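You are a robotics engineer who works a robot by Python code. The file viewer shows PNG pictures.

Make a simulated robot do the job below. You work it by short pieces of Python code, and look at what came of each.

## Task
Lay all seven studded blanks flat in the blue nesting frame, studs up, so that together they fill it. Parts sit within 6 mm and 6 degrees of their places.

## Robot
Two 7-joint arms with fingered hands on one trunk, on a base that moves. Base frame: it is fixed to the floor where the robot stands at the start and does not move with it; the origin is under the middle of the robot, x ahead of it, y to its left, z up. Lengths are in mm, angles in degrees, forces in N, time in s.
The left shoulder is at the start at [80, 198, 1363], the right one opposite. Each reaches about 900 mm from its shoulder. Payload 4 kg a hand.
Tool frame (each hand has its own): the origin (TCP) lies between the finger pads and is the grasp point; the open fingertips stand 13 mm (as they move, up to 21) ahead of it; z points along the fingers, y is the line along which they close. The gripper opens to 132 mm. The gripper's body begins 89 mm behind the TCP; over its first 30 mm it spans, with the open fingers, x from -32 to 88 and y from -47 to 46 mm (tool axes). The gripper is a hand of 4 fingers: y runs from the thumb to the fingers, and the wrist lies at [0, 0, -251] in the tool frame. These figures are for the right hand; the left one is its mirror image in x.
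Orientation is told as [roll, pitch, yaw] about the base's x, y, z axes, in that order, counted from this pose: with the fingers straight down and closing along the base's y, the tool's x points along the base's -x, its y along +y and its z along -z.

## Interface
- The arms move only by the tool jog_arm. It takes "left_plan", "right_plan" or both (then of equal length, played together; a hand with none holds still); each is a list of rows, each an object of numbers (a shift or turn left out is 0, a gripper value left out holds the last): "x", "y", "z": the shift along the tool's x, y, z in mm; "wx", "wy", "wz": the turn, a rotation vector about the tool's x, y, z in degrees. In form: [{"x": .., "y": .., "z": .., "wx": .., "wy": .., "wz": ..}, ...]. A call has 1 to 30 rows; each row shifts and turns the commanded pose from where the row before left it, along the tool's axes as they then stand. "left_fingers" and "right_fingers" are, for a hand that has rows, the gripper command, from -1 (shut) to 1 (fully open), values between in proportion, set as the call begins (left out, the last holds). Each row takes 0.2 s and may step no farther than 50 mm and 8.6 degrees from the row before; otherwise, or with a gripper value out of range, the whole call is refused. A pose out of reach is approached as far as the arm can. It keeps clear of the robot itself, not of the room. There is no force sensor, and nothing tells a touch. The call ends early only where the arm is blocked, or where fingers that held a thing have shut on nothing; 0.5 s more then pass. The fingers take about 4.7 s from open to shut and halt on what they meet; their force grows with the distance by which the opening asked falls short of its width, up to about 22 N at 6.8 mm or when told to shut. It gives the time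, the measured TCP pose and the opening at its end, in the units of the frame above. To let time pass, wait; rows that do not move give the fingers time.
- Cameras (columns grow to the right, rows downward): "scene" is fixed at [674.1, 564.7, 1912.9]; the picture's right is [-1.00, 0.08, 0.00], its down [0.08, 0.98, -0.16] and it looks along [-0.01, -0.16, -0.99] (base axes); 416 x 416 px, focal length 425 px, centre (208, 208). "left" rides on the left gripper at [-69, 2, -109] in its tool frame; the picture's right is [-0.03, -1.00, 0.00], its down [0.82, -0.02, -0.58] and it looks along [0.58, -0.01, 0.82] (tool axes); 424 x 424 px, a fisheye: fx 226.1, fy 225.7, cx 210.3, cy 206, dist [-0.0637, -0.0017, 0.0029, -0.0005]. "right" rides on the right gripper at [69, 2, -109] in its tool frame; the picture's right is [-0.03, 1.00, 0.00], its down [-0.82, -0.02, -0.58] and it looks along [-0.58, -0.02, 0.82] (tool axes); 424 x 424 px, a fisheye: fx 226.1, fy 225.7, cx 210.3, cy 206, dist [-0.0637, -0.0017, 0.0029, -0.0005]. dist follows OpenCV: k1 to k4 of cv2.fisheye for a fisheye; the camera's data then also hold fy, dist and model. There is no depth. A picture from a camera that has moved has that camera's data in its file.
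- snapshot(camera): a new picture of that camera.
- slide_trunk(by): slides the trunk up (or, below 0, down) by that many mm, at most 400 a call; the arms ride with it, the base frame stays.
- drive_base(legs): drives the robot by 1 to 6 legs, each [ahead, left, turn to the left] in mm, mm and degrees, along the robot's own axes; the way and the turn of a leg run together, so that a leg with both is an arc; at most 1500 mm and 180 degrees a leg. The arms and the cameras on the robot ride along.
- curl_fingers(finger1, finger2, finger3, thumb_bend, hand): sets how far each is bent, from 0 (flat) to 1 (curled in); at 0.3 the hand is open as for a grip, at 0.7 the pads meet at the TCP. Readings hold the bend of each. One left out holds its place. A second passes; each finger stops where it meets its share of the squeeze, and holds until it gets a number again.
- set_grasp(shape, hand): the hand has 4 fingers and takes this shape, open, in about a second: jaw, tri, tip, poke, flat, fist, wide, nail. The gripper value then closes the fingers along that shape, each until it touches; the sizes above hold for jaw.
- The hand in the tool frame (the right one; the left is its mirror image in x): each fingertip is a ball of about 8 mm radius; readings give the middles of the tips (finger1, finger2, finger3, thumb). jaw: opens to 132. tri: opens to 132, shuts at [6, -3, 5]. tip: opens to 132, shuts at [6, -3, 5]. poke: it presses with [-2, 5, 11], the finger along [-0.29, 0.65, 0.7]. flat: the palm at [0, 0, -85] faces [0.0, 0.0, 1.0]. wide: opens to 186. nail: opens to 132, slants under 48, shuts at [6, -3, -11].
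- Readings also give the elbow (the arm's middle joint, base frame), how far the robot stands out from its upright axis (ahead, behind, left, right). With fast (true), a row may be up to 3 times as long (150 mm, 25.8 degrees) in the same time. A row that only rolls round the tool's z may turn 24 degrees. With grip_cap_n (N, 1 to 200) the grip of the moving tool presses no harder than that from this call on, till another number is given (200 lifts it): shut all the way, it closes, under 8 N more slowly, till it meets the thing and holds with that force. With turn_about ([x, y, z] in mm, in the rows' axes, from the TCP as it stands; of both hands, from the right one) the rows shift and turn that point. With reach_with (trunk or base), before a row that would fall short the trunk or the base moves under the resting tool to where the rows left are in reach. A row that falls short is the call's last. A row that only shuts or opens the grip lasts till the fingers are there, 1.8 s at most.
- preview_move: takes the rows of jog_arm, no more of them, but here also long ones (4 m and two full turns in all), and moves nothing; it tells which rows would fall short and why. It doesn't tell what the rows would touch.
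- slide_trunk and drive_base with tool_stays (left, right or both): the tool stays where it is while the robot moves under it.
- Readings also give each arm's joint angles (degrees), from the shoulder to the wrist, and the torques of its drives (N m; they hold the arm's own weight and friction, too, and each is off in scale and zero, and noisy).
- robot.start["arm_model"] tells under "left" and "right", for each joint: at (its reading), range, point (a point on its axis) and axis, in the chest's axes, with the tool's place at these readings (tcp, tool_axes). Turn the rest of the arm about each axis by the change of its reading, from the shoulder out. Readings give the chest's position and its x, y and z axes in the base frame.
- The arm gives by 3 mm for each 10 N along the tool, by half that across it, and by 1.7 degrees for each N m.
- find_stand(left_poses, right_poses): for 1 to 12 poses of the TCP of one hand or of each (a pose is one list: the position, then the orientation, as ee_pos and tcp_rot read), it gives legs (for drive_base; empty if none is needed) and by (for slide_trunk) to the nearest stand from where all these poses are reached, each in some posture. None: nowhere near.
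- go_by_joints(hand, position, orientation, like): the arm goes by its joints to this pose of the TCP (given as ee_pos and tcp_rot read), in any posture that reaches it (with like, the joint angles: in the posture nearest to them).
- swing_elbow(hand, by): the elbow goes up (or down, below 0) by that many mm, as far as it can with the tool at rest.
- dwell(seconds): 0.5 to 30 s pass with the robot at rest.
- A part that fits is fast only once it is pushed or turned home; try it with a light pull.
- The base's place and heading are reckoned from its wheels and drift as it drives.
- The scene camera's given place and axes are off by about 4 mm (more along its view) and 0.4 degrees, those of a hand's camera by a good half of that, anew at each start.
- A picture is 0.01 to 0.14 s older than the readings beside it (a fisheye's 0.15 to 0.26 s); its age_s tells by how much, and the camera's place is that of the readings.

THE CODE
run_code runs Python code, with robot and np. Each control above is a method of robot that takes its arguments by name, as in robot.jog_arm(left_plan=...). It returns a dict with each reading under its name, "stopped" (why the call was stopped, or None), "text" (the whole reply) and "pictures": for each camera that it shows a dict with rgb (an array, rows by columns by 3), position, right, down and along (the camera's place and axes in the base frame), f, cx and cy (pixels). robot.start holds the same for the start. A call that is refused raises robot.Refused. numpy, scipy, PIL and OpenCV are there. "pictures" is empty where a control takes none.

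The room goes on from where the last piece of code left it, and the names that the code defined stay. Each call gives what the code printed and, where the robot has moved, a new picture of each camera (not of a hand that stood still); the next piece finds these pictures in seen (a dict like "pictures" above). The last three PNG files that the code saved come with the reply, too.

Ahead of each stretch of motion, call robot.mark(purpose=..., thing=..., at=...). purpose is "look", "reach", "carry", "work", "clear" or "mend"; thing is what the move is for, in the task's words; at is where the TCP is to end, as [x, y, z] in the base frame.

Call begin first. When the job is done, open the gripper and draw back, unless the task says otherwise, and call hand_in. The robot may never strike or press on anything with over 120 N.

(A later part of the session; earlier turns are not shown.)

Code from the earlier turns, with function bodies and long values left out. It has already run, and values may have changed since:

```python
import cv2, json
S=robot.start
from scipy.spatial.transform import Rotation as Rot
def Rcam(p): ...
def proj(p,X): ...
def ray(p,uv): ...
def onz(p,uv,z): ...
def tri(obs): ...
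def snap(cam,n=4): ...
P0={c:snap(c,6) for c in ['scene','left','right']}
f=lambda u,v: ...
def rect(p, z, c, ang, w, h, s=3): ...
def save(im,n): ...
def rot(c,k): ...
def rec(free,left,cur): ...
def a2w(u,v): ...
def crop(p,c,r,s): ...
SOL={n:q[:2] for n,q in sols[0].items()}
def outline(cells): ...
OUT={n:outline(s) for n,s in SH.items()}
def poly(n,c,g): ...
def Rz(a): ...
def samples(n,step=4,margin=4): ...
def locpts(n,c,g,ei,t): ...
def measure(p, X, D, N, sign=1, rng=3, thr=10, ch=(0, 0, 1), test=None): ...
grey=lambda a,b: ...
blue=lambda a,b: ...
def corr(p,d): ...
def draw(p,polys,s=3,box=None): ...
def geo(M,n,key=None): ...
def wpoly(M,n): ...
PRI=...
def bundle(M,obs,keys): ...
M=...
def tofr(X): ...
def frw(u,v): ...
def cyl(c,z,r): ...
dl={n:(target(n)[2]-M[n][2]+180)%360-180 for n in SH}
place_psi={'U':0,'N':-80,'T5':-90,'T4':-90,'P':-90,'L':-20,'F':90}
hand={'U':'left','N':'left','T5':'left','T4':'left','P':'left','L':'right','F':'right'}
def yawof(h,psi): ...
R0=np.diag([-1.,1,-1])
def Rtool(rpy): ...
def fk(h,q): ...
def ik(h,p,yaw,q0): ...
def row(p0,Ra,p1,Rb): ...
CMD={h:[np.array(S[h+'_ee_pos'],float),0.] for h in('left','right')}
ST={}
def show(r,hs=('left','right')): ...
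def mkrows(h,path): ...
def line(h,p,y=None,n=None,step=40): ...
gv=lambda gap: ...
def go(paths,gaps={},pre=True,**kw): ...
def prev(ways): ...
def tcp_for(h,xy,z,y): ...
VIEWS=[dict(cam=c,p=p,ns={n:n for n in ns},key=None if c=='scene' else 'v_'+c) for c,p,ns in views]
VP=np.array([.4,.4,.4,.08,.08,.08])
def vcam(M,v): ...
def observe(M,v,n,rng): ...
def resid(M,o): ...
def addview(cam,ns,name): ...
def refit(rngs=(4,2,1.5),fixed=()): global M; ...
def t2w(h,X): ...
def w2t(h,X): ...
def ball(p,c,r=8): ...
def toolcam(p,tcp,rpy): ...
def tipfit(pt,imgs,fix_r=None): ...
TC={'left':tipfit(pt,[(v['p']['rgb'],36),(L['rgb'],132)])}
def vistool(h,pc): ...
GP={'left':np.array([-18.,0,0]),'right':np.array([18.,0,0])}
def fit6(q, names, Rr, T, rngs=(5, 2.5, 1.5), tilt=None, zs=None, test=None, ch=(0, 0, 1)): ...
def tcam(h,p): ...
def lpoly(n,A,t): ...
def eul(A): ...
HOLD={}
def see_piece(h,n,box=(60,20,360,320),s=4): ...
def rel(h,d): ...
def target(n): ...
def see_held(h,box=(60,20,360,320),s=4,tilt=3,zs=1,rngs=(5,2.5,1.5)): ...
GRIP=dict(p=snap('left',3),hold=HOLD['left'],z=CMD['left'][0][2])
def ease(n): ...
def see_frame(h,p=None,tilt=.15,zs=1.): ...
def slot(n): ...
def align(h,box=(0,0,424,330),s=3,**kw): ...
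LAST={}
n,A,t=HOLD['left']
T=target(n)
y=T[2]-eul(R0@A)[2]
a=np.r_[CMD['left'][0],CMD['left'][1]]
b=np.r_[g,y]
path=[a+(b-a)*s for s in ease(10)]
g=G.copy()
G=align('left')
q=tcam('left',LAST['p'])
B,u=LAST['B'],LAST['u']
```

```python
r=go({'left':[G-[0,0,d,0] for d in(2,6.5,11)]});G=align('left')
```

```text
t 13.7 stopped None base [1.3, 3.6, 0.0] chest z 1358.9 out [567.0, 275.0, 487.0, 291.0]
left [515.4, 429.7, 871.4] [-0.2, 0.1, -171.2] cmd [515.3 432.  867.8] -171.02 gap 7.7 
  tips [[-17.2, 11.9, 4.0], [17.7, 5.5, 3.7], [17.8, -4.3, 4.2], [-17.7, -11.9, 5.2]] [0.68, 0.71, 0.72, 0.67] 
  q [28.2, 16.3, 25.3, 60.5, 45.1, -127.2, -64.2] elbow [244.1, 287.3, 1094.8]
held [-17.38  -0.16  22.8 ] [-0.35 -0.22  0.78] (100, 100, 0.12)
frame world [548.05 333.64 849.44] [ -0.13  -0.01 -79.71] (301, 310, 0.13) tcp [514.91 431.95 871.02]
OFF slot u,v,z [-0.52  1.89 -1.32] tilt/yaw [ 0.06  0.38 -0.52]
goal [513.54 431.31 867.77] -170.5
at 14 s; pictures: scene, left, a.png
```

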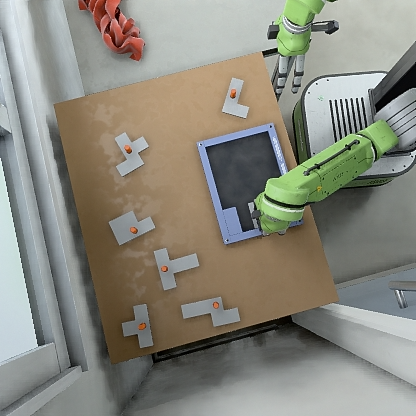

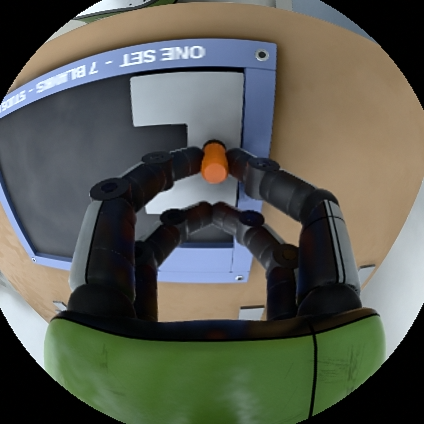

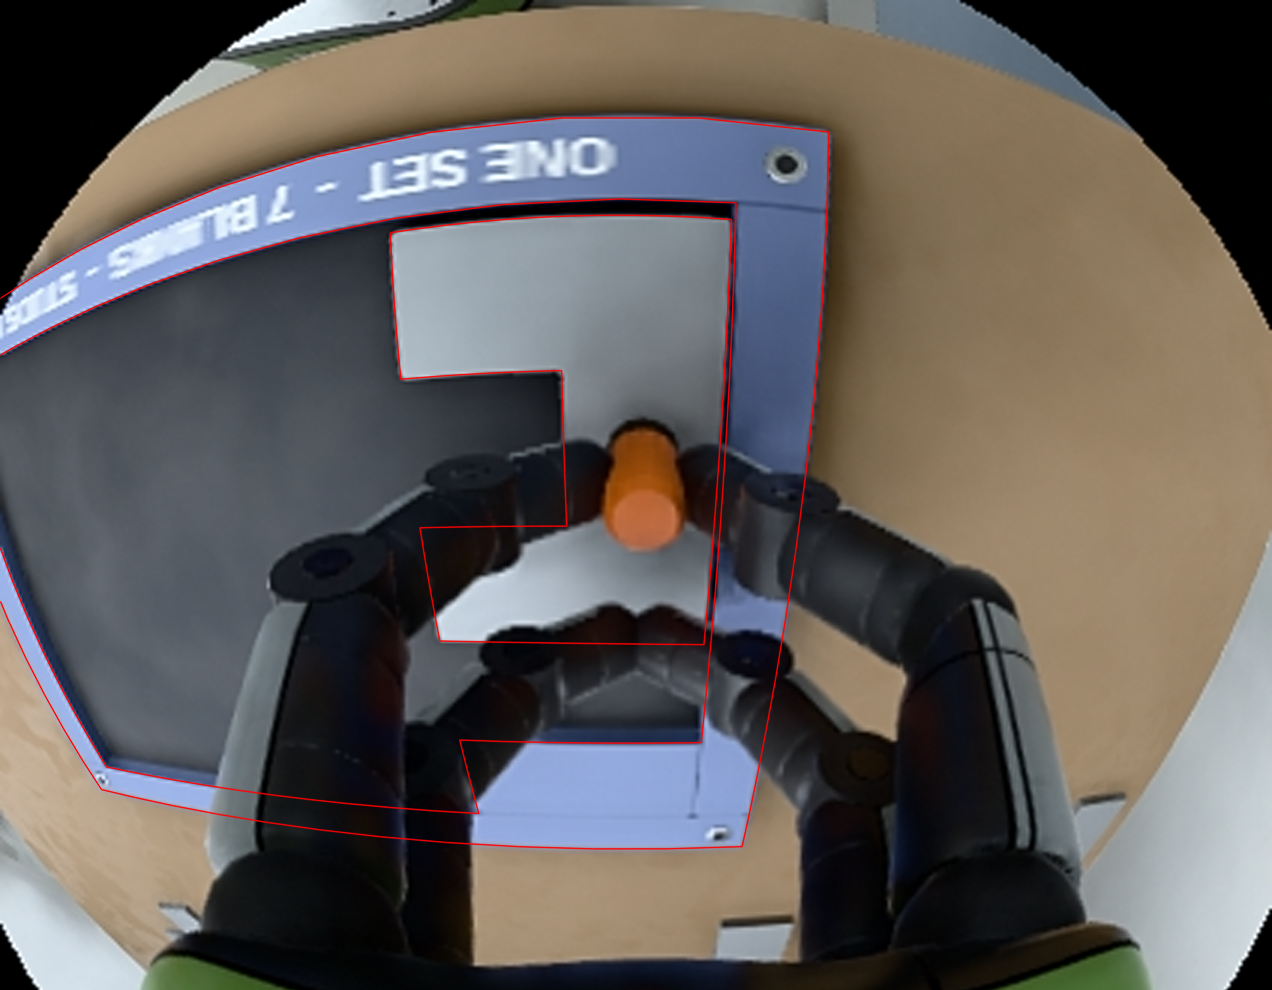

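```python
v=addview('left',['in','out'],'v4')
def fd(du,dv,dz=0,dy=0): return np.r_[Rz(M['fr'][2])@[du,dv,dz],dy]
g=G+fd(-.5,-.2,3.2)
r=go({'left':[g]});G=align('left')
```

```text
t 14.3 stopped None base [1.3, 3.6, 0.0] chest z 1358.8 out [565.0, 275.0, 487.0, 291.0]
left [513.0, 430.4, 872.6] [-0.1, 0.0, -170.8] cmd [513.3 431.8 871. ] -170.5 gap 6.3 
  tips [[-18.1, 11.3, 4.1], [17.7, 5.5, 3.7], [17.8, -4.3, 4.2], [-17.7, -11.9, 5.2]] [0.68, 0.71, 0.72, 0.67] 
  q [28.2, 15.5, 25.9, 61.0, 45.6, -128.0, -63.3] elbow [243.1, 285.9, 1094.3]
held [-17.    -0.2   22.65] [-0.47 -0.44  0.65] (103, 103, 0.19)
frame world [547.18 332.39 849.34] [ -0.02   0.07 -79.77] (314, 320, 0.12) tcp [513.28 430.4  870.87]
OFF slot u,v,z [-0.22  1.36 -1.3 ] tilt/yaw [-0.23  0.43 -0.14]
goal [511.95 431.35 870.97] -170.36
at 14 s; pictures: scene, a.png
```

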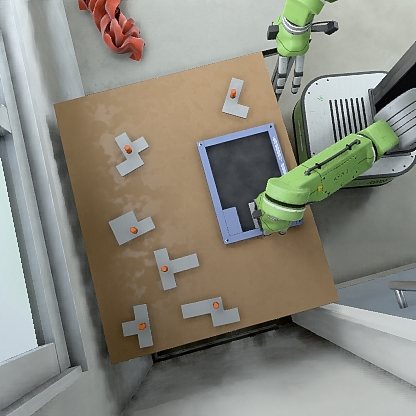

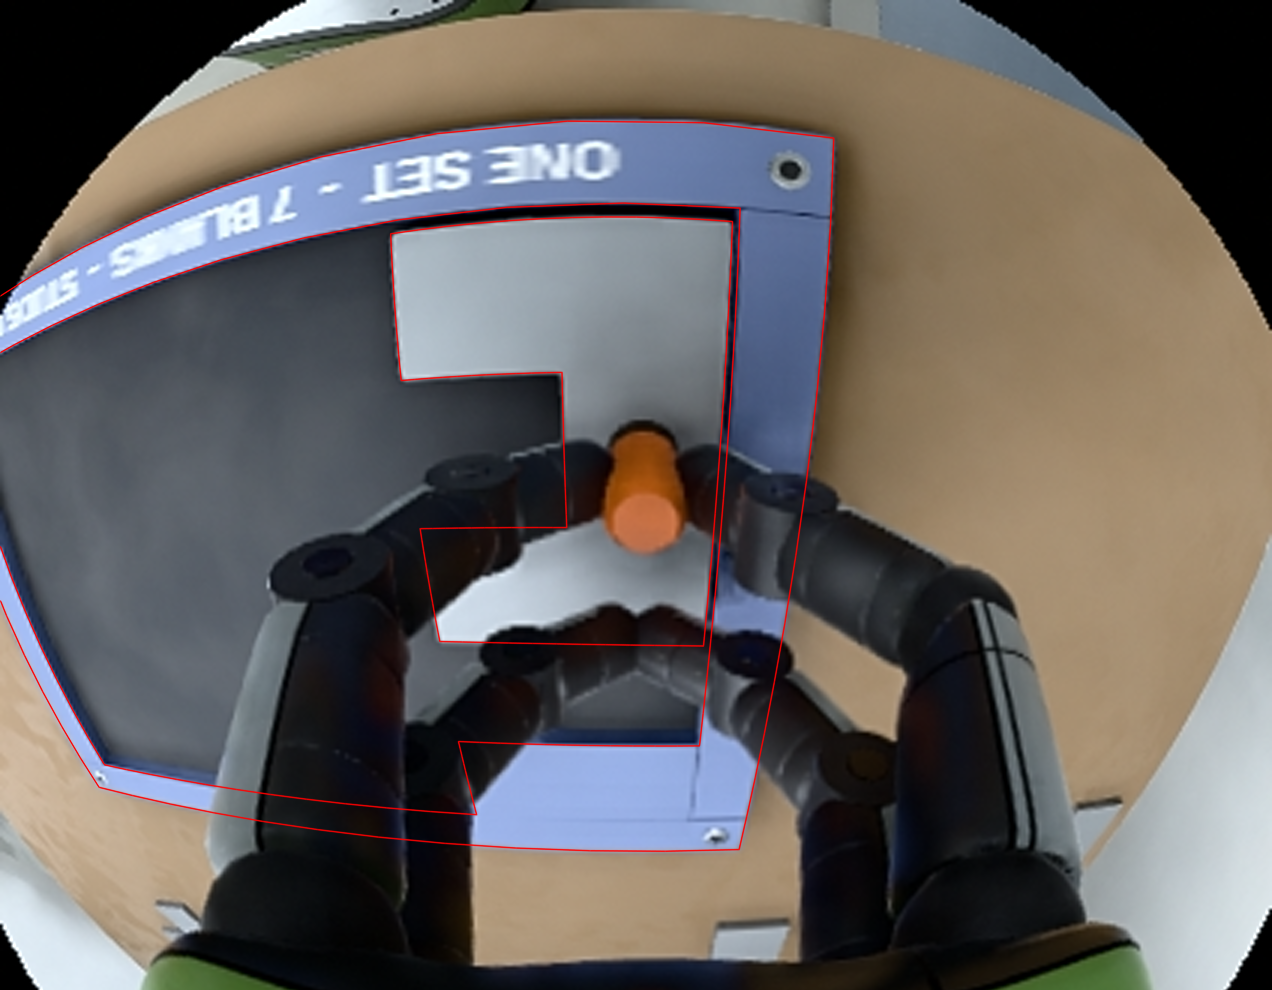

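```python
g=G+fd(-.4,-.5,.8)
r=go({'left':[g]});G=align('left')
```

```text
t 14.9 stopped None base [1.3, 3.6, 0.0] chest z 1359.4 out [563.0, 275.0, 487.0, 291.0]
left [510.6, 430.4, 874.4] [0.0, 0.0, -170.2] cmd [511.4 431.7 871.8] -170.36 gap 5.5 
  tips [[-17.9, 11.9, 4.4], [17.7, 5.5, 3.7], [17.8, -4.3, 4.2], [-17.7, -11.9, 5.2]] [0.68, 0.71, 0.72, 0.67] 
  q [28.4, 14.9, 26.4, 61.4, 45.9, -128.4, -62.6] elbow [240.0, 281.6, 1095.8]
held [-16.87  -0.16  22.75] [-1.04 -0.51  1.09] (97, 98, 0.18)
frame world [548.39 333.32 851.11] [  0.04  -0.05 -79.27] (301, 312, 0.11) tcp [511.7  431.15 873.02]
OFF slot u,v,z [-0.61 -0.44 -0.74] tilt/yaw [-0.47  0.98  0.27]
goal [511.93 431.06 871.77] -170.62
at 15 s; pictures: scene, a.png
```

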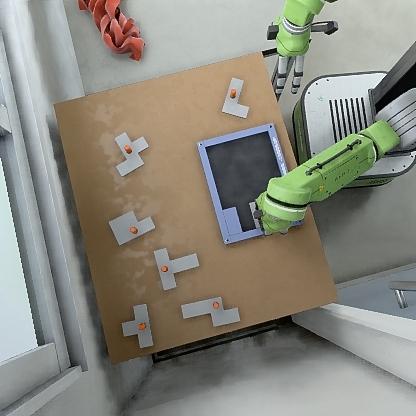

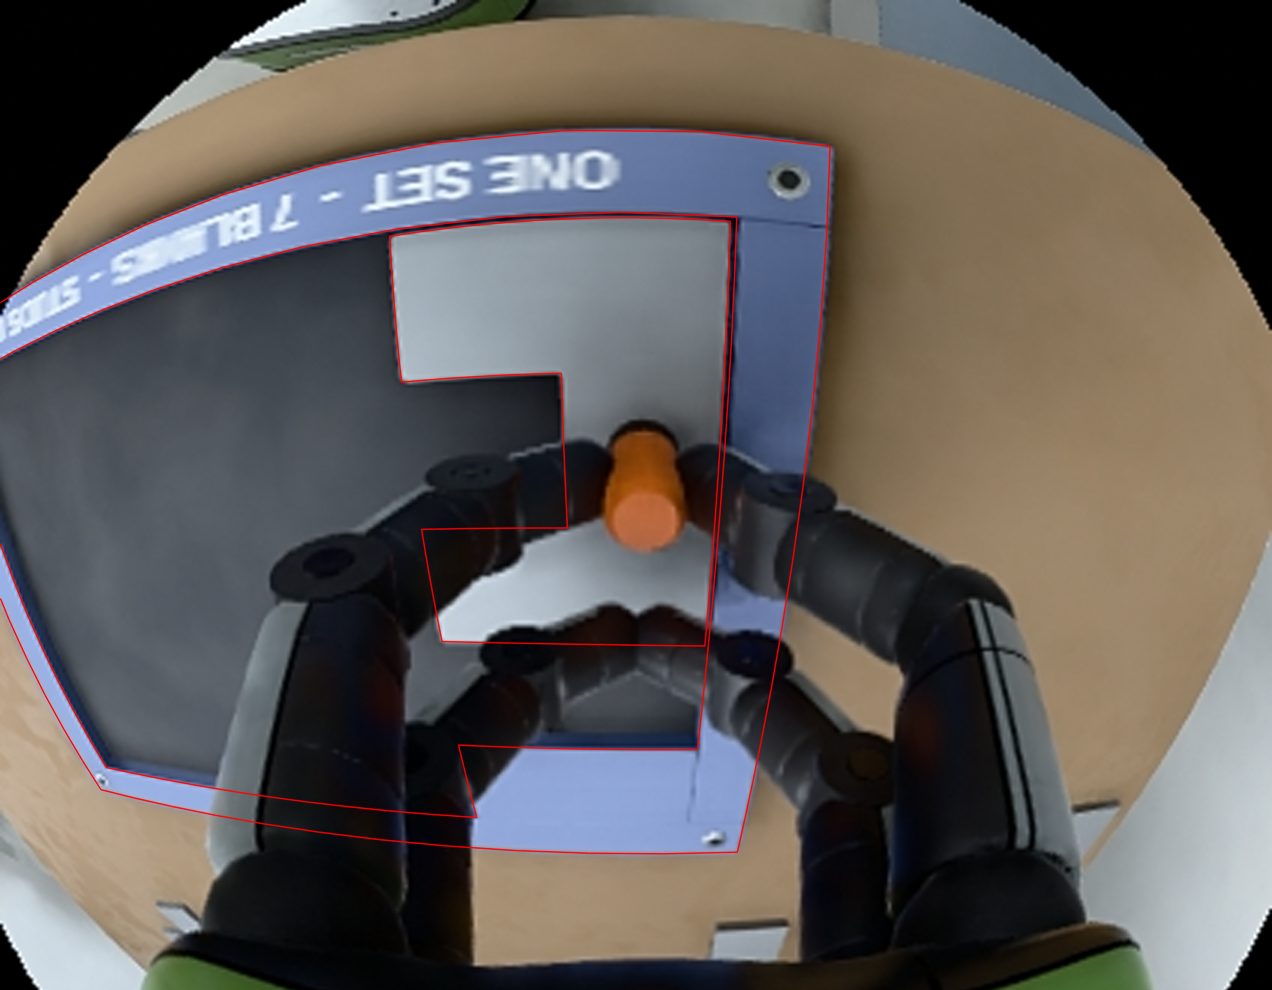

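```python
def cur(h): return np.r_[CMD[h][0],CMD[h][1]]
robot.mark(purpose='clear',thing='U-shaped studded blank',at=[430,376,930])
g=cur('left')-[0,0,.5,0]
r=go({'left':[g]*5},{'left':27});G=align('left')
```

```text
t 17.0 stopped None base [1.3, 3.6, 0.0] chest z 1359.9 out [563.0, 275.0, 495.0, 291.0]
left [510.0, 431.7, 874.8] [0.0, -0.1, -170.2] cmd [511.4 431.7 871.3] -170.36 gap 26.1 
  tips [[-18.2, 21.7, 5.2], [18.5, 21.1, 5.3], [17.7, -21.1, 5.3], [-18.6, -21.7, 4.4]] [0.62, 0.62, 0.62, 0.62] 
  q [28.4, 14.8, 26.4, 61.4, 45.9, -128.4, -62.7] elbow [240.9, 286.4, 1095.3]
held [-15.28   0.4   23.29] [-1.   -0.61  0.27] (118, 125, 0.18)
frame world [547.82 333.67 849.56] [ -0.02  -0.04 -79.74] (326, 350, 0.14) tcp [509.66 431.79 871.37]
OFF slot u,v,z [-0.27 -1.07 -1.45] tilt/yaw [-0.48  0.9  -0.03]
goal [512.49 431.59 871.27] -170.33
at 17 s; pictures: scene, left, a.png
```

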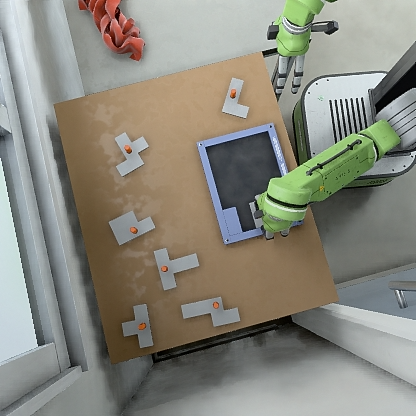

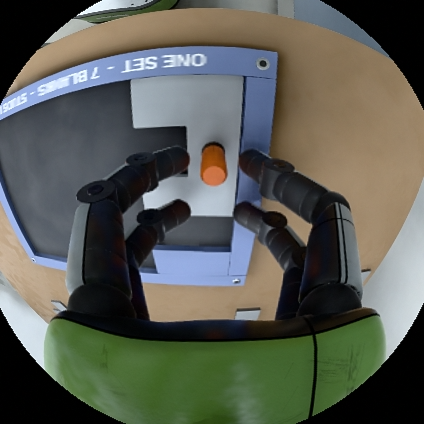

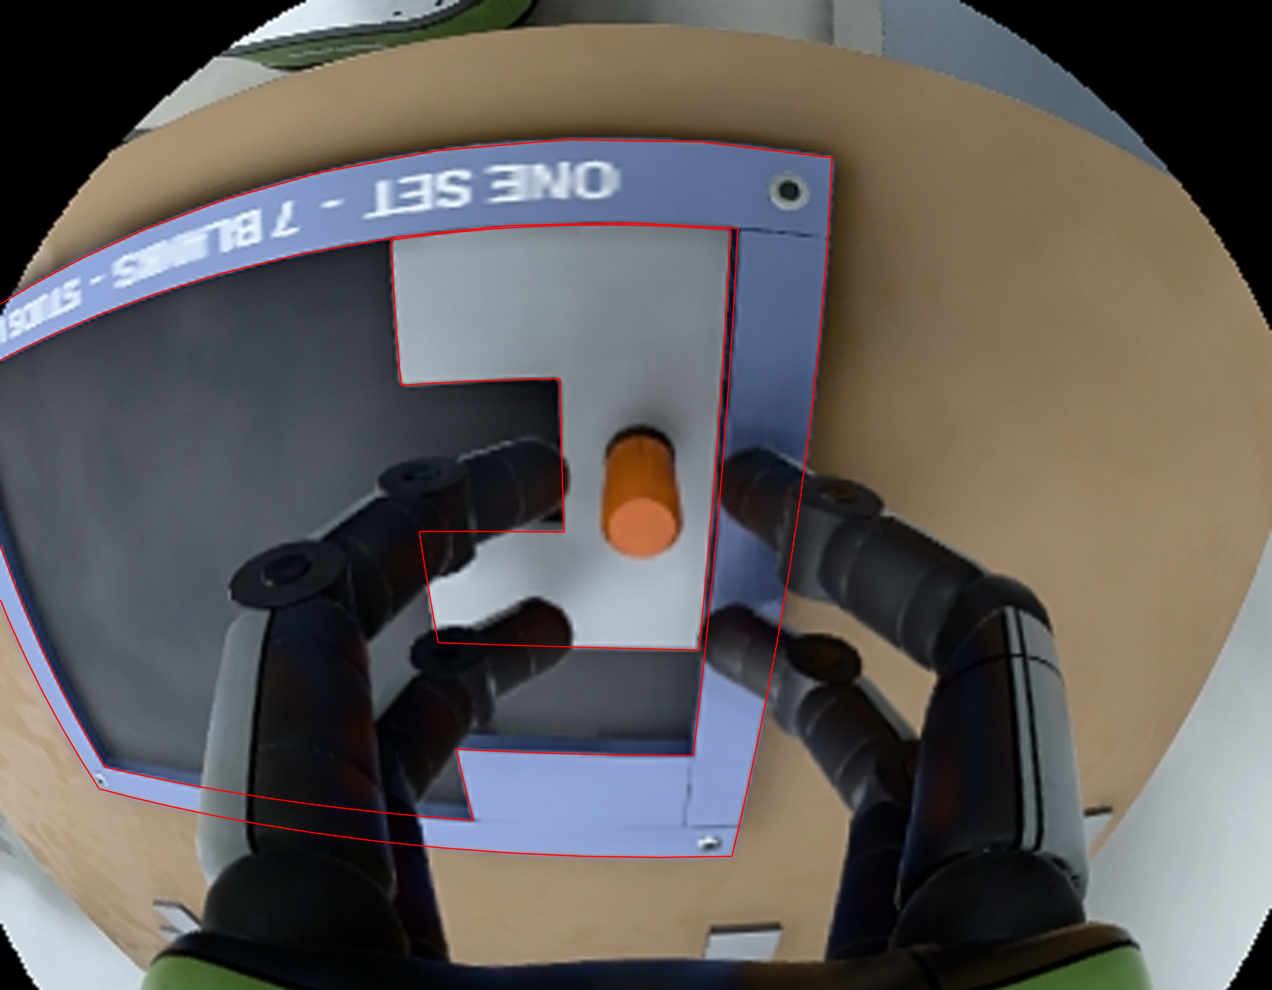

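```python
scc=vcam(M,VIEWS[0]);Rc=vcam(M,VIEWS[1]);Lc=vcam(M,VIEWS[2])
def grid(im,c,w,h,s):
    im=np.clip(im,0,255).astype(np.uint8).copy()
    for x in range(-1000,1500,100):
        r_=int((h/2-(x-c[0]))*s);cv2.line(im,(0,r_),(im.shape[1],r_),(255,255,0),1);cv2.putText(im,str(x),(2,r_-2),0,.45,(255,0,0),1)
        c_=int((w/2-(x-c[1]))*s);cv2.line(im,(c_,0),(c_,im.shape[0]),(255,255,0),1);cv2.putText(im,str(x),(c_+2,12),0,.45,(255,0,0),1)
    return im
c=(200,170)
save(np.vstack([np.hstack([grid(rect(p,z,c,-90,1100,1000,.65),c,1100,1000,.65) for p in(Rc,Lc)]) for z in(0,210)]),'a.png')
```

```text
at 17 s; pictures: a.png
```

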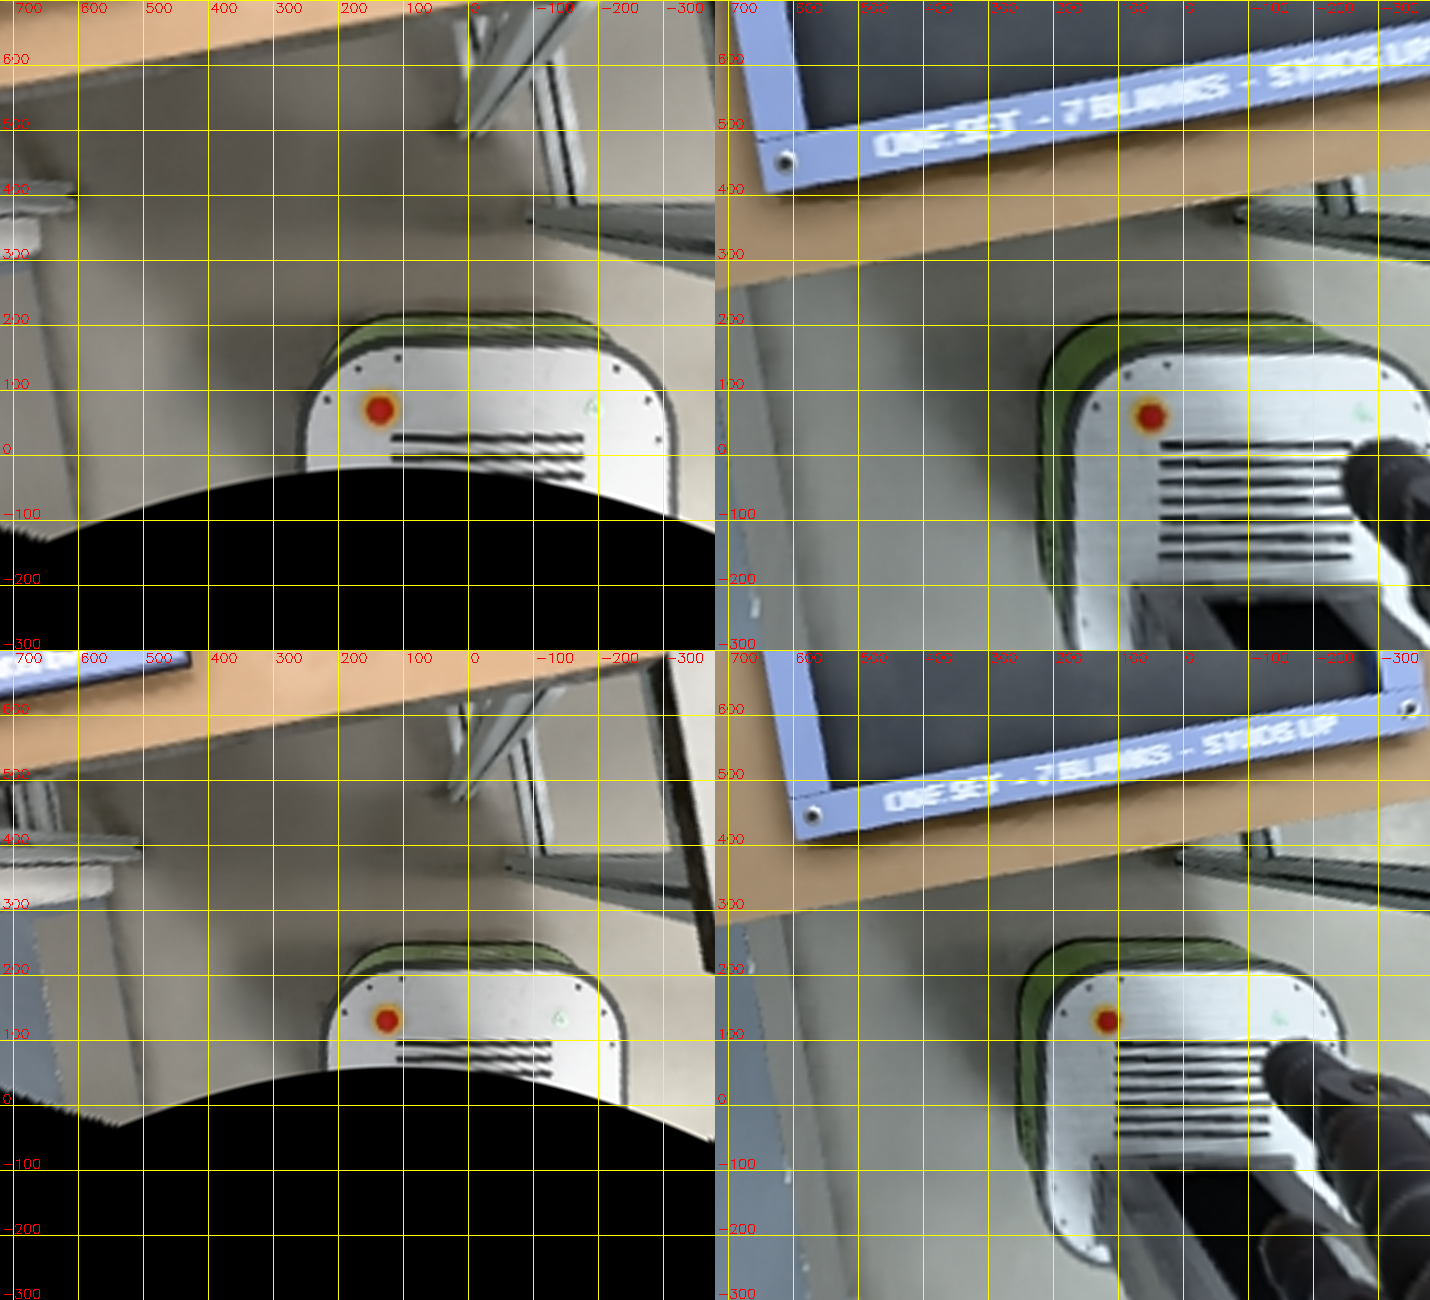

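```python
from scipy.interpolate import PchipInterpolator
place_psi.update(N=45,T5=0,T4=-50,P=-63,L=-45,F=180)
def pick_yaw(n): return yawof(hand[n],place_psi[n])-dl[n]
def arc(h,b,up,n=None,ztop=None):
    # rise straight by the listed heights, then flow to b
    a=cur(h);path=[a+[0,0,d,0] for d in up];a=path[-1] if path else a;b=np.array(b,float)
    n=n or int(np.ceil(1.33*max(np.linalg.norm((b-a)[:3])/46,abs(b[3]-a[3])/8.5)))
    for k,s in enumerate(ease(n)):
        q=a+(b-a)*s
        if ztop: q[2]=PchipInterpolator([0,.22,.75,1],[a[2],ztop,ztop,b[2]])((k+1)/n)
        path.append(q)
    return path
st=np.array([232.,260])
bl=np.r_[tcp_for('left',M['N'][:2]-st,935,pick_yaw('N')),pick_yaw('N')]
br=np.r_[tcp_for('right',M['L'][:2]-st,940,pick_yaw('L')),pick_yaw('L')]
robot.mark(purpose='reach',thing='N-shaped studded blank',at=[float(x) for x in tcp_for('left',M['N'],867,pick_yaw('N')).round()])
pl_=arc('left',bl,[10,27,45]);pr_=arc('right',br,[],len(pl_));print(len(pl_),bl,br)
r=go({'left':pl_,'right':pr_},{'left':30,'right':30})
```

```text
24 [413.6220972  383.78467449 935.         -37.87105121] [ 350.77533032 -161.58124569  940.           23.58656915]
t 22.9 stopped None base [1.3, 3.6, 0.0] chest z 1366.4 out [494.0, 275.0, 449.0, 275.0]
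left [412.5, 382.9, 935.0] [0.2, 0.2, -38.2] cmd [413.6 383.8 935. ] -37.87 gap 28.9 
  tips [[-17.8, 23.1, 4.3], [17.8, 22.8, 6.1], [17.8, -23.0, 6.1], [-18.2, -22.9, 4.2]] [0.61, 0.61, 0.61, 0.61] 
  q [29.1, -24.3, 71.0, 62.0, 53.3, -139.3, 76.1] elbow [148.1, 236.7, 1123.4]
right [350.1, -161.2, 939.8] [0.3, -0.2, 23.4] cmd [ 350.8 -161.6  940. ] 23.59 gap 28.5 
  tips [[17.4, 22.7, 5.9], [-17.6, 21.9, 6.4], [-18.1, -22.2, 5.8], [17.7, -22.9, 4.9]] [0.61, 0.61, 0.61, 0.61] 
  q [-7.1, -46.4, 69.0, 89.7, 120.6, 147.4, 14.2] elbow [53.8, -200.6, 1106.9]
at 23 s; pictures: scene, right, left
```

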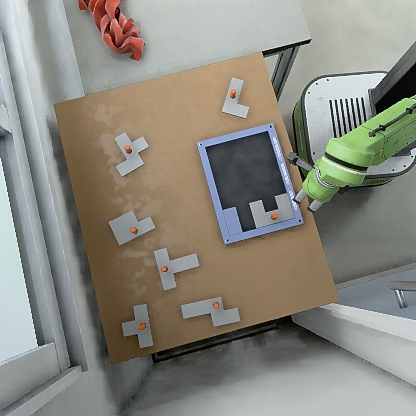

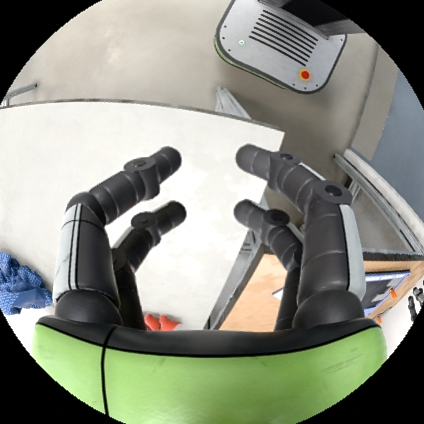

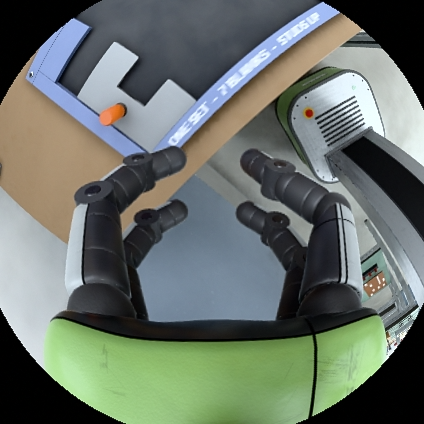

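```python
Rg=snap('right',4);Lg=snap('left',4)
ptr=toolcam(vcam(M,VIEWS[1]),np.array(S['right_ee_pos']),[0,0,0])
tipfit(ptr,[(Rg['rgb'],29)]);tipfit(TC['left'],[(Lg['rgb'],29.5)])
r=robot.drive_base(legs=[[70,185,0],[161,71,0]]);show(r)
```

```text
cam [  65.92    2.88 -106.22] r 7.81 n 100 res 0.15
cam [ -67.44    3.04 -109.55] r 7.55 n 99 res 0.22
t 26.4 stopped None base [233.2, 257.9, -0.3] chest z 1366.7 out [495.0, 275.0, 449.0, 275.0]
left [645.9, 641.5, 934.4] [0.1, 0.2, -38.0] cmd [413.6 383.8 935. ] -37.87 gap 28.9 
  tips [[-17.8, 23.1, 4.3], [17.8, 22.8, 6.1], [17.8, -23.0, 6.1], [-18.2, -22.9, 4.2]] [0.61, 0.61, 0.61, 0.61] 
  q [29.1, -24.4, 71.1, 62.1, 53.3, -139.3, 76.1] elbow [382.0, 492.1, 1124.0]
right [585.8, 95.7, 940.4] [0.4, 0.1, 23.5] cmd [ 350.8 -161.6  940. ] 23.59 gap 28.5 
  tips [[17.4, 22.7, 5.9], [-17.6, 21.9, 6.4], [-18.1, -22.2, 5.8], [17.7, -22.9, 4.9]] [0.61, 0.61, 0.61, 0.61] 
  q [-7.2, -46.6, 69.3, 89.8, 120.5, 147.5, 14.1] elbow [288.7, 54.4, 1108.8]
at 26 s; pictures: scene, right, left
```

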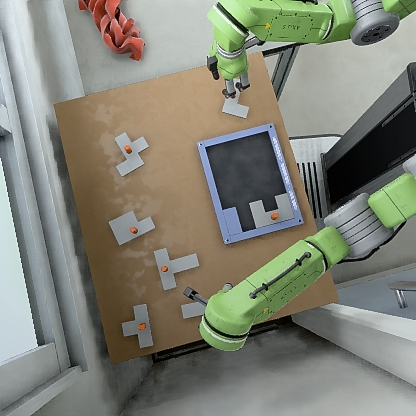

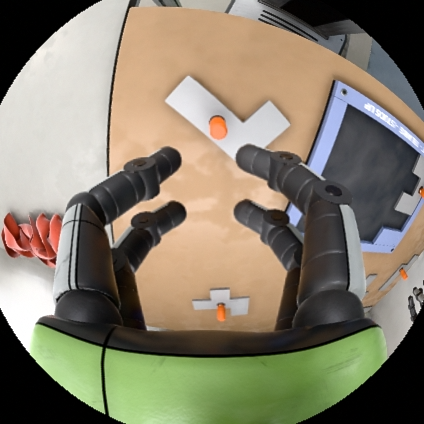

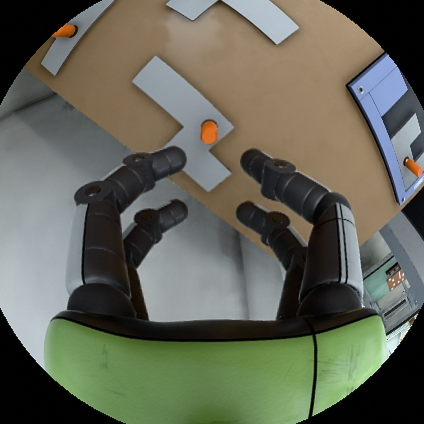

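```python
for h in CMD: CMD[h]=[np.array(ST[h+'_ee_pos'],float),float(ST[h+'_tcp_rot'][2])]
CMD['left'][0][2]=935;CMD['right'][0][2]=940
for v in VIEWS:v['old']=True
VP[:]=[.7,.7,.7,.15,.2,.22]
M['drift']=np.zeros(3);PRI['drift']=np.array([8,8,1.])
def vcam(M,v):
    q=corr(v['p'],M[v['cam']]+(M[v['key']] if v['key'] else 0))
    if v.get('old'):
        d=M['drift'];Rr=Rz(d[2]);c=np.array([550,330,0.])
        q['position']=Rr@(q['position']-c)+c+[d[0],d[1],0]
        for k in('right','down','along'):q[k]=Rr@q[k]
    return q
vl=addview('left',['N','T5','in','out'],'v5');vr=addview('right',['L','F','in','out'],'v6')
save(np.hstack([draw(vcam(M,v),[wpoly(M,n) for n in OUT if n!='U'],2) for v in(vl,vr)]),'a.png')
```

```text
at 26 s; pictures: a.png
```

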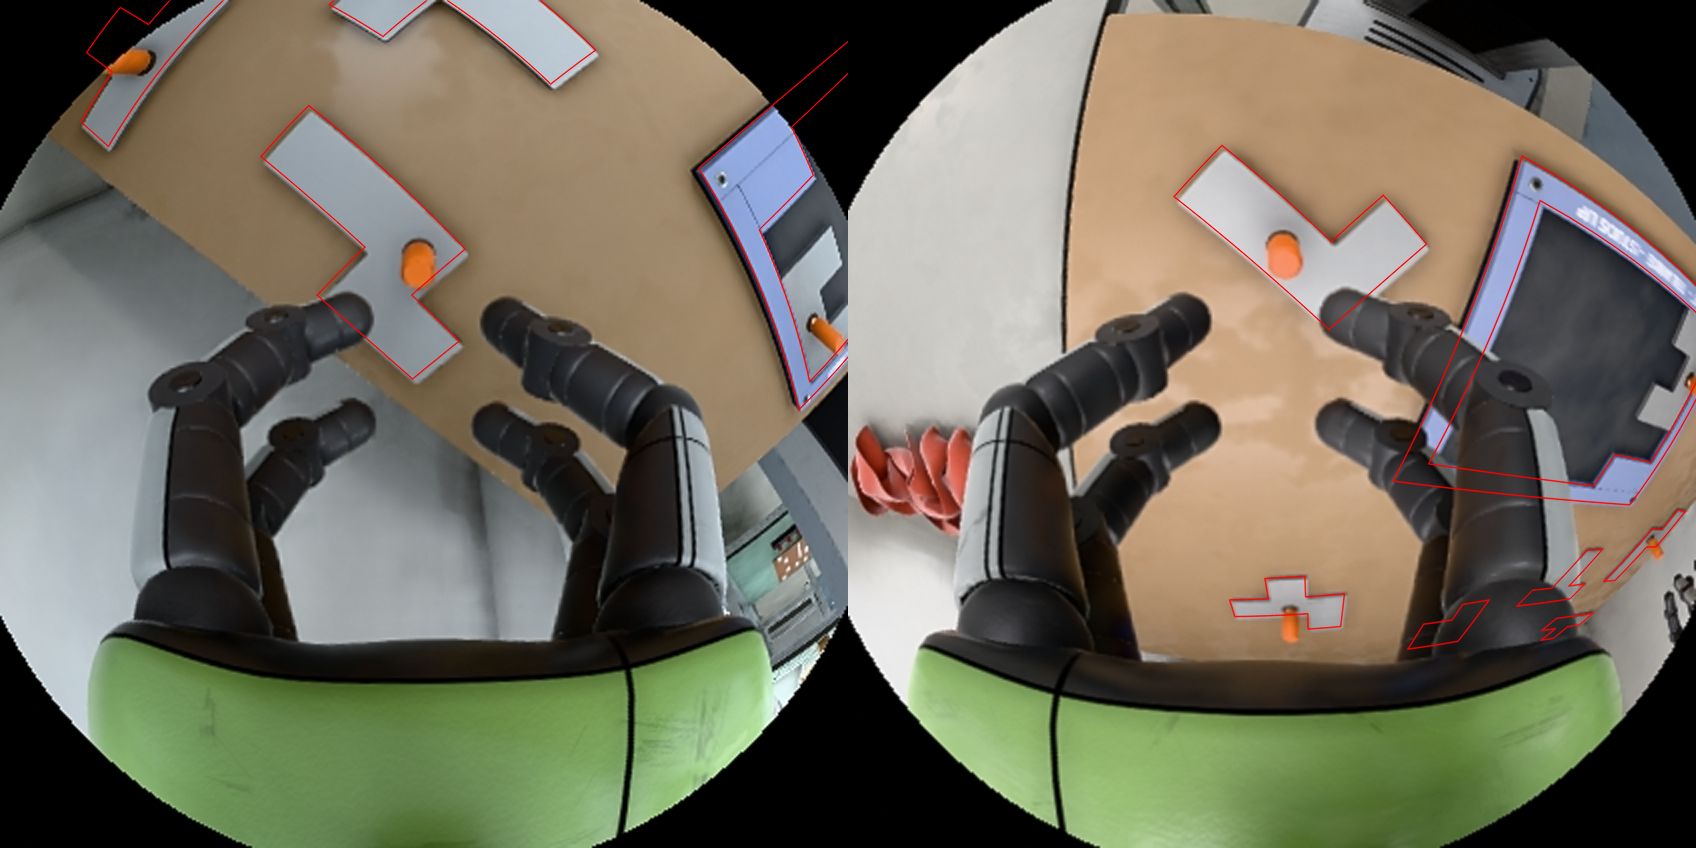

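```python
refit((4,3,2,1.5))
for h,imgs in(('left',[(Lg['rgb'],29.5),(VIEWS[3]['p']['rgb'],36)]),('right',[(Rg['rgb'],29)])):
    ts=[toolcam(corr(v['p'],M[h]),v['tcp'],v['rpy']) for v in VIEWS if v['cam']==h and 'tcp' in v]+[toolcam(corr(P0[h],M[h]),np.array(S[h+'_ee_pos']),S[h+'_tcp_rot'])]
    pt=dict(ts[0]);Rm=Rot.from_matrix([Rcam(q) for q in ts]).mean().as_matrix();pt['right'],pt['down'],pt['along']=Rm.T;pt['position']=np.mean([q['position'] for q in ts],0)
    print(h,pt['position'].round(2),Rm.round(4));TC[h]=tipfit(pt,imgs)
A,t=see_piece('left','N')
```

```text
c [34.02]
g [-0.7]
gi [0.7]
go [18.54]
zp [843.07]
zf [850.81]
fr [546.88 334.28 -79.62]
scene [ 1.64 -0.63 -0.72  0.01  0.11  0.44]
left [-1.08  1.18 -1.82 -0.03 -0.03 -0.16]
right [ 0.2  -0.69  2.86 -0.13 -0.05 -0.05]
T4 [839.38 668.65 -83.63]
T5 [776.84 535.83 -78.68]
N [658.14 633.16 -82.59]
U [ 490.64  566.43 -111.35]
P [847.03 434.17 -68.03]
F [850.52 223.52 -63.22]
L [ 567.03   94.8  -111.17]
v_right [ 0.18  0.3   0.03 -0.07 -0.06  0.03]
v_left [ 0.2  -0.1   0.27 -0.02  0.03  0.08]
bias [0.04 0.04]
v1 [-0.07 -0.17  0.36  0.    0.03  0.02]
v2 [ 0.08  1.15 -1.28 -0.01 -0.1  -0.06]
v3 [ 0.34 -0.11 -0.27  0.03  0.13 -0.39]
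v4 [-0.48 -0.21  0.34 -0.06 -0.1   0.13]
drift [0.31 1.73 0.27]
v5 [-0.27 -0.33  0.44  0.03 -0.04 -0.02]
v6 [-0.14 -0.44  0.19 -0.02  0.   -0.1 ]
[('v_right', 'L', 70, 0.14), ('v_right', 'in', 72, 0.15), ('v_right', 'out', 87, 0.26), ('v_right', 'F', 70, 0.14), ('v_left', 'U', 59, 0.14), ('v_left', 'in', 41, 0.06), ('v_left', 'out', 50, 0.07), ('v1', 'U', 82, 0.16), ('v1', 'in', 21, 0.15), ('v1', 'out', 34, 0.13), ('v1', 'T5', 80, 0.06), ('v2', 'U', 65, 0.13), ('v2', 'in', 11, 0.35), ('v2', 'out', 22, 0.06), ('v3', 'in', 46, 0.14), ('v3', 'out', 67, 0.14), ('v4', 'in', 54, 0.14), ('v4', 'out', 63, 0.14), ('v5', 'N', 79, 0.14), ('v5', 'T5', 41, 0.05), ('v5', 'in', 27, 0.25), ('v5', 'out', 38, 0.06), ('v6', 'L', 65, 0.05), ('v6', 'F', 82, 0.1), ('v6', 'in', 58, 0.16), ('v6', 'out', 59, 0.14)]
left [ -69.21    1.73 -110.3 ] [[-0.0269  0.8156  0.578 ]
 [-0.9996 -0.0229 -0.0141]
 [ 0.0018 -0.5782  0.8159]]
cam [ -67.96    2.78 -109.34] r 7.82 n 199 res 0.33
right [  67.47    2.23 -106.54] [[-0.0247 -0.8142 -0.58  ]
 [ 0.9997 -0.0189 -0.016 ]
 [ 0.0021 -0.5802  0.8145]]
cam [  65.98    2.71 -106.12] r 7.82 n 100 res 0.2
blank in tool [-14.24   2.86  92.19] [  0.09  -0.15 -44.56] (158, 158, 0.06) world [657.82 632.83 843.89] [  0.02   0.02 -82.58] tcp [644.99 639.09 936.12]
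at 26 s; pictures: a.png
```

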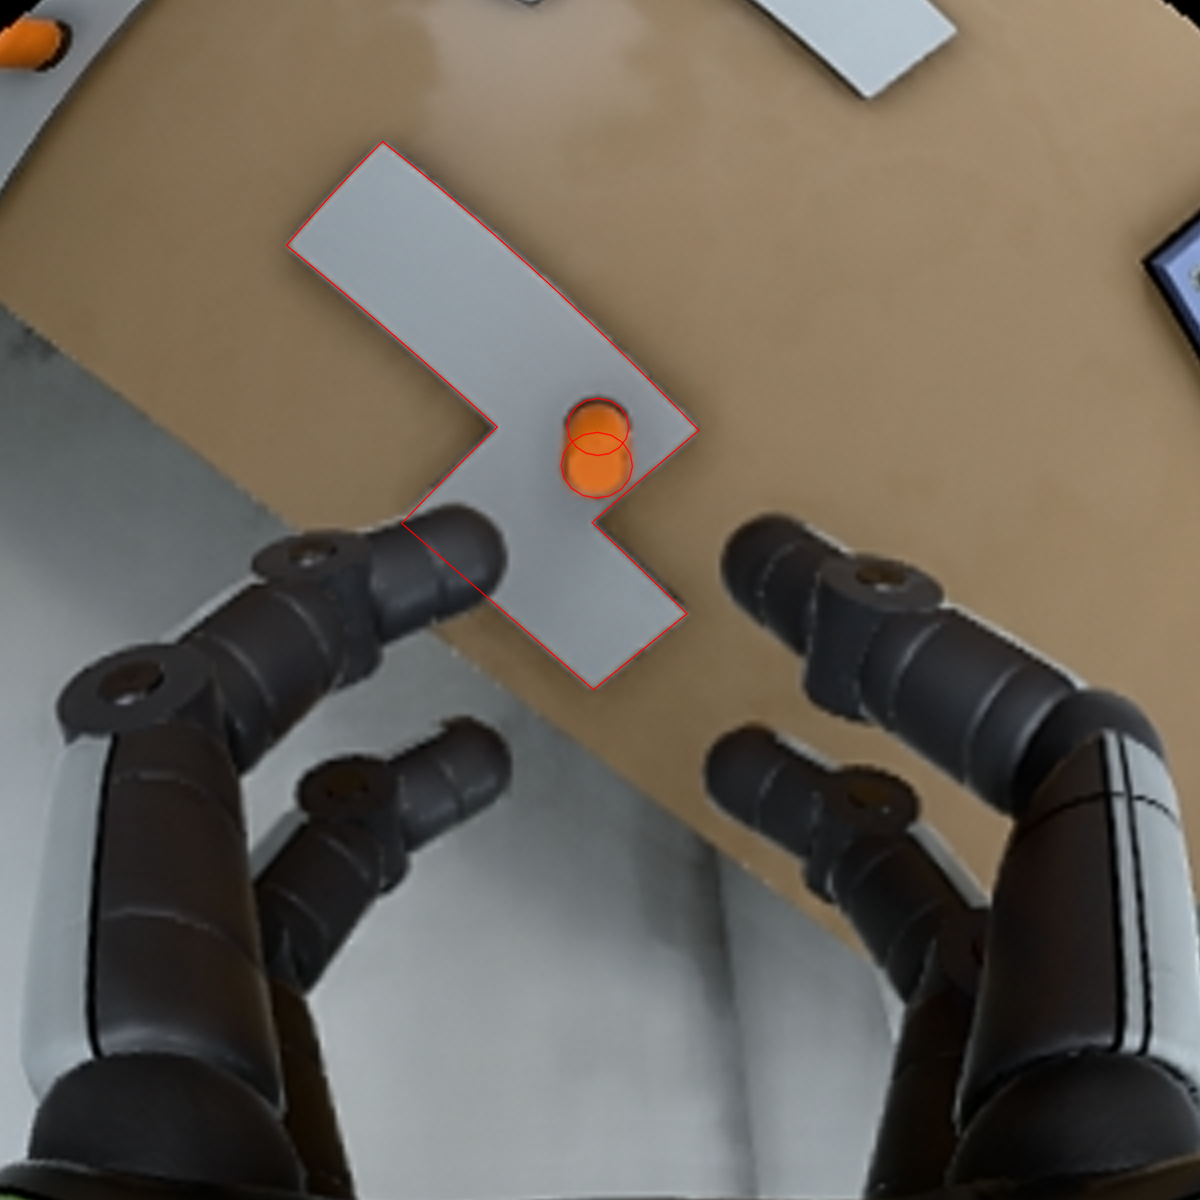

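```python
GH=25.
NAME={'U':'U-shaped','N':'N-shaped','T5':'long T-shaped','T4':'short T-shaped','P':'P-shaped','L':'L-shaped','F':'F-shaped'}
def mark(pu,n,at): robot.mark(purpose=pu,thing=NAME[n]+' studded blank',at=[float(x) for x in np.round(at[:3])])
def descend(h):
    n,A,t=HOLD[h];e=rel(h,t-GP[h]-[0,0,GH]);a=CMD[h][0];mark('reach',n,e)
    path=[np.r_[a[:2]+(e-a)[:2]*u,a[2]+(e-a)[2]*w,CMD[h][1]] for u,w in[(.6,.22),(1,.58),(1,.87),(1,1)]]
    go({h:path},{h:24});return see_piece(h,n)
A,t=descend('left')
```

```text
t 27.6 stopped None base [233.0, 257.9, -0.3] chest z 1366.1 out [493.0, 275.0, 452.0, 275.0]
left [642.6, 645.5, 869.7] [0.1, 0.1, -38.0] cmd [644.7 646.1 867.8] -38.0 gap 23.2 
  tips [[-18.1, 19.6, 5.1], [17.7, 20.4, 5.2], [18.5, -19.9, 4.8], [-18.5, -19.9, 4.9]] [0.63, 0.63, 0.63, 0.63] 
  q [29.9, -20.6, 58.9, 62.6, 44.1, -125.7, 66.2] elbow [374.3, 492.7, 1096.9]
blank in tool [-18.66   0.02  27.39] [  0.04  -0.17 -44.5 ] (131, 133, 0.11) world [658.36 632.9  843.67] [  0.05   0.06 -82.6 ] tcp [643.67 644.29 871.11]
at 28 s; pictures: scene, left, a.png
```

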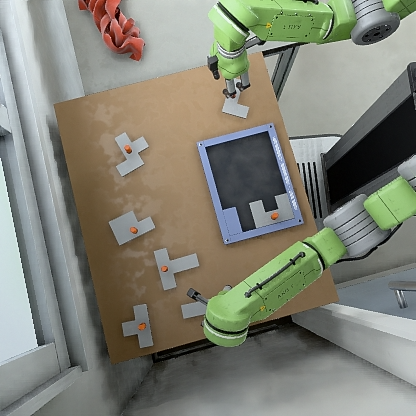

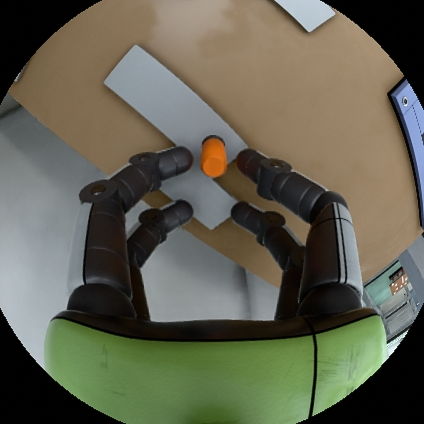

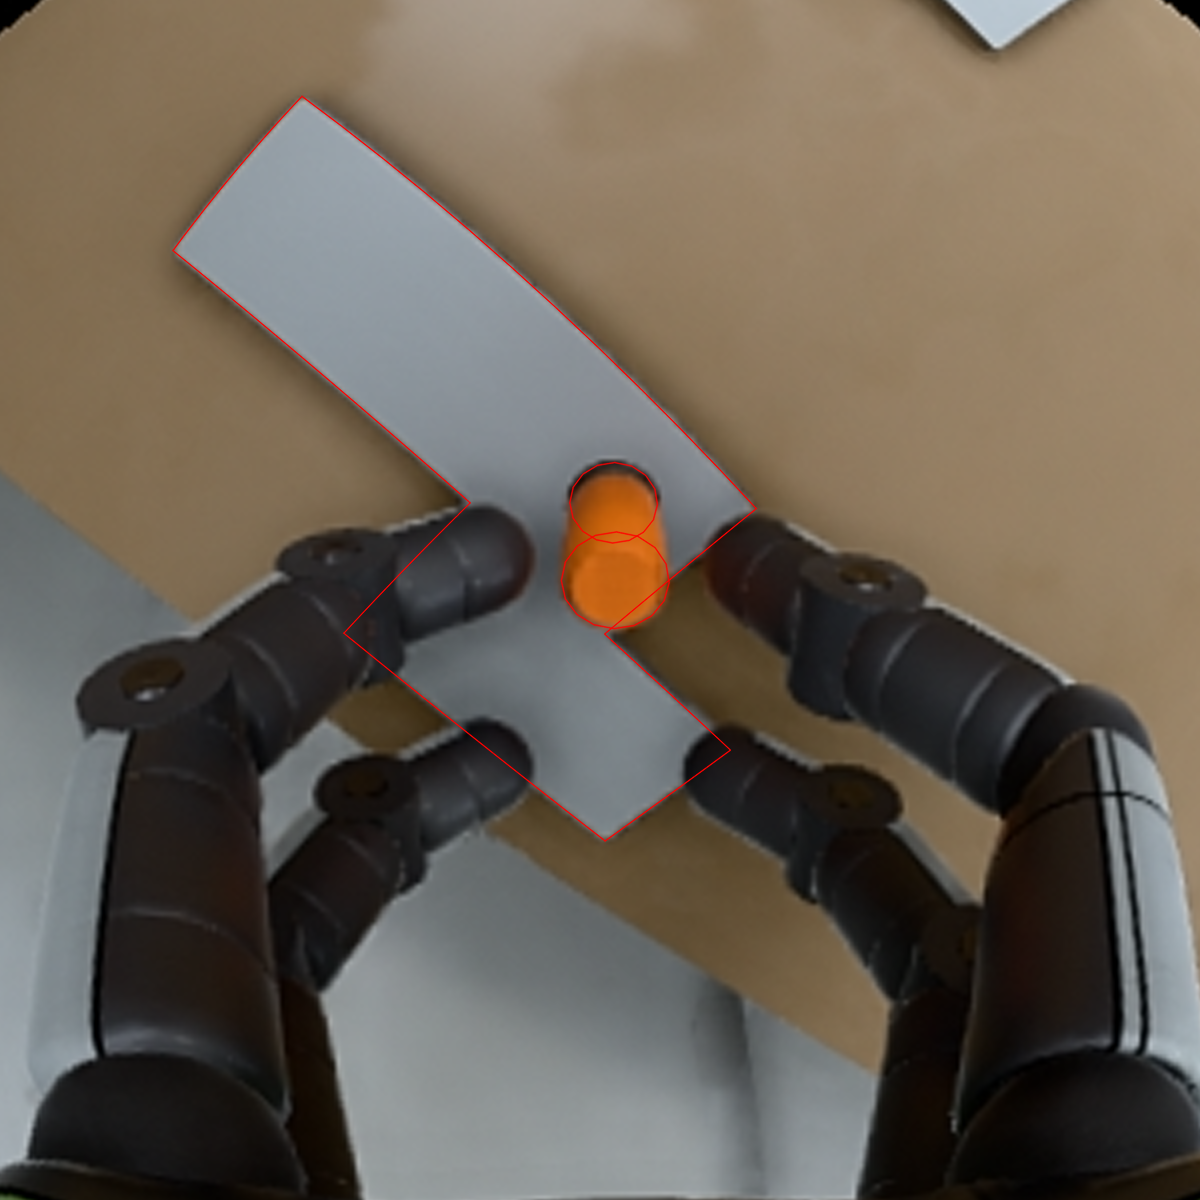

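```python
def grip(h,lift=56,cap=20):
    n,A,t=HOLD[h];d=(t-GP[h]-[0,0,GH])*.7;e=np.r_[rel(h,d),CMD[h][1]]
    go({h:[e]*7},{h:0},grip_cap_n=cap);A,t=see_piece(h,n);GRIP.update(z=e[2],hold=HOLD[h])
    tips=np.array(ST[h+'_fingertips']);w=tips[0,1]-tips[3,1]
    assert 20<w<31 and np.abs(t-GP[h])[:2].max()<3,(w,t)
    mark('carry',n,tcp_for(h,target(n),e[2]+5,CMD[h][1]+dl[n]))
    go({h:[e+[0,0,lift*s,0] for s in(.1,.35,.7,1)]});see_held(h)
grip('left')
```

```text
t 29.5 stopped None base [233.0, 257.9, -0.3] chest z 1366.1 out [493.0, 275.0, 444.0, 275.0]
left [643.2, 645.5, 866.8] [0.2, 0.1, -38.0] cmd [645.1 645.8 866.1] -38.0 gap 4.5 
  tips [[-17.9, 12.9, 4.7], [17.7, 4.6, 4.4], [17.8, -5.1, 3.5], [-18.3, -11.4, 5.4]] [0.67, 0.71, 0.71, 0.68] 
  q [29.8, -20.4, 58.5, 62.5, 43.7, -125.1, 65.9] elbow [376.0, 488.1, 1100.5]
blank in tool [-18.78   0.41  23.31] [  0.07  -0.22 -44.37] (107, 107, 0.06) world [658.87 632.63 845.4 ] [ -0.01  -0.   -82.42] tcp [643.87 643.8  868.78]
t 30.9 stopped stopped in row 4 (left hand): the held thing left the tool; the commanded pose is now the measured one base [233.1, 257.9, -0.3] chest z 1366.1 out [493.0, 275.0, 444.0, 275.0]
left [643.1, 646.0, 922.5] [0.2, 0.1, -38.0] cmd [645.1 645.8 922.1] -38.0 gap 0.0 
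  tips [[-18.4, 7.6, 5.1], [18.1, 5.8, 5.7], [18.0, -6.5, 6.5], [-17.8, -6.1, 4.8]] [0.71, 0.71, 0.71, 0.7] 
  q [29.8, -23.8, 69.2, 61.5, 50.7, -135.8, 72.9] elbow [379.4, 492.2, 1118.1]
held [-17.04  -0.97  23.19] [  0.72   0.29 -42.05] (11, 11, 0.16)
at 31 s; pictures: scene, left, a.png
```

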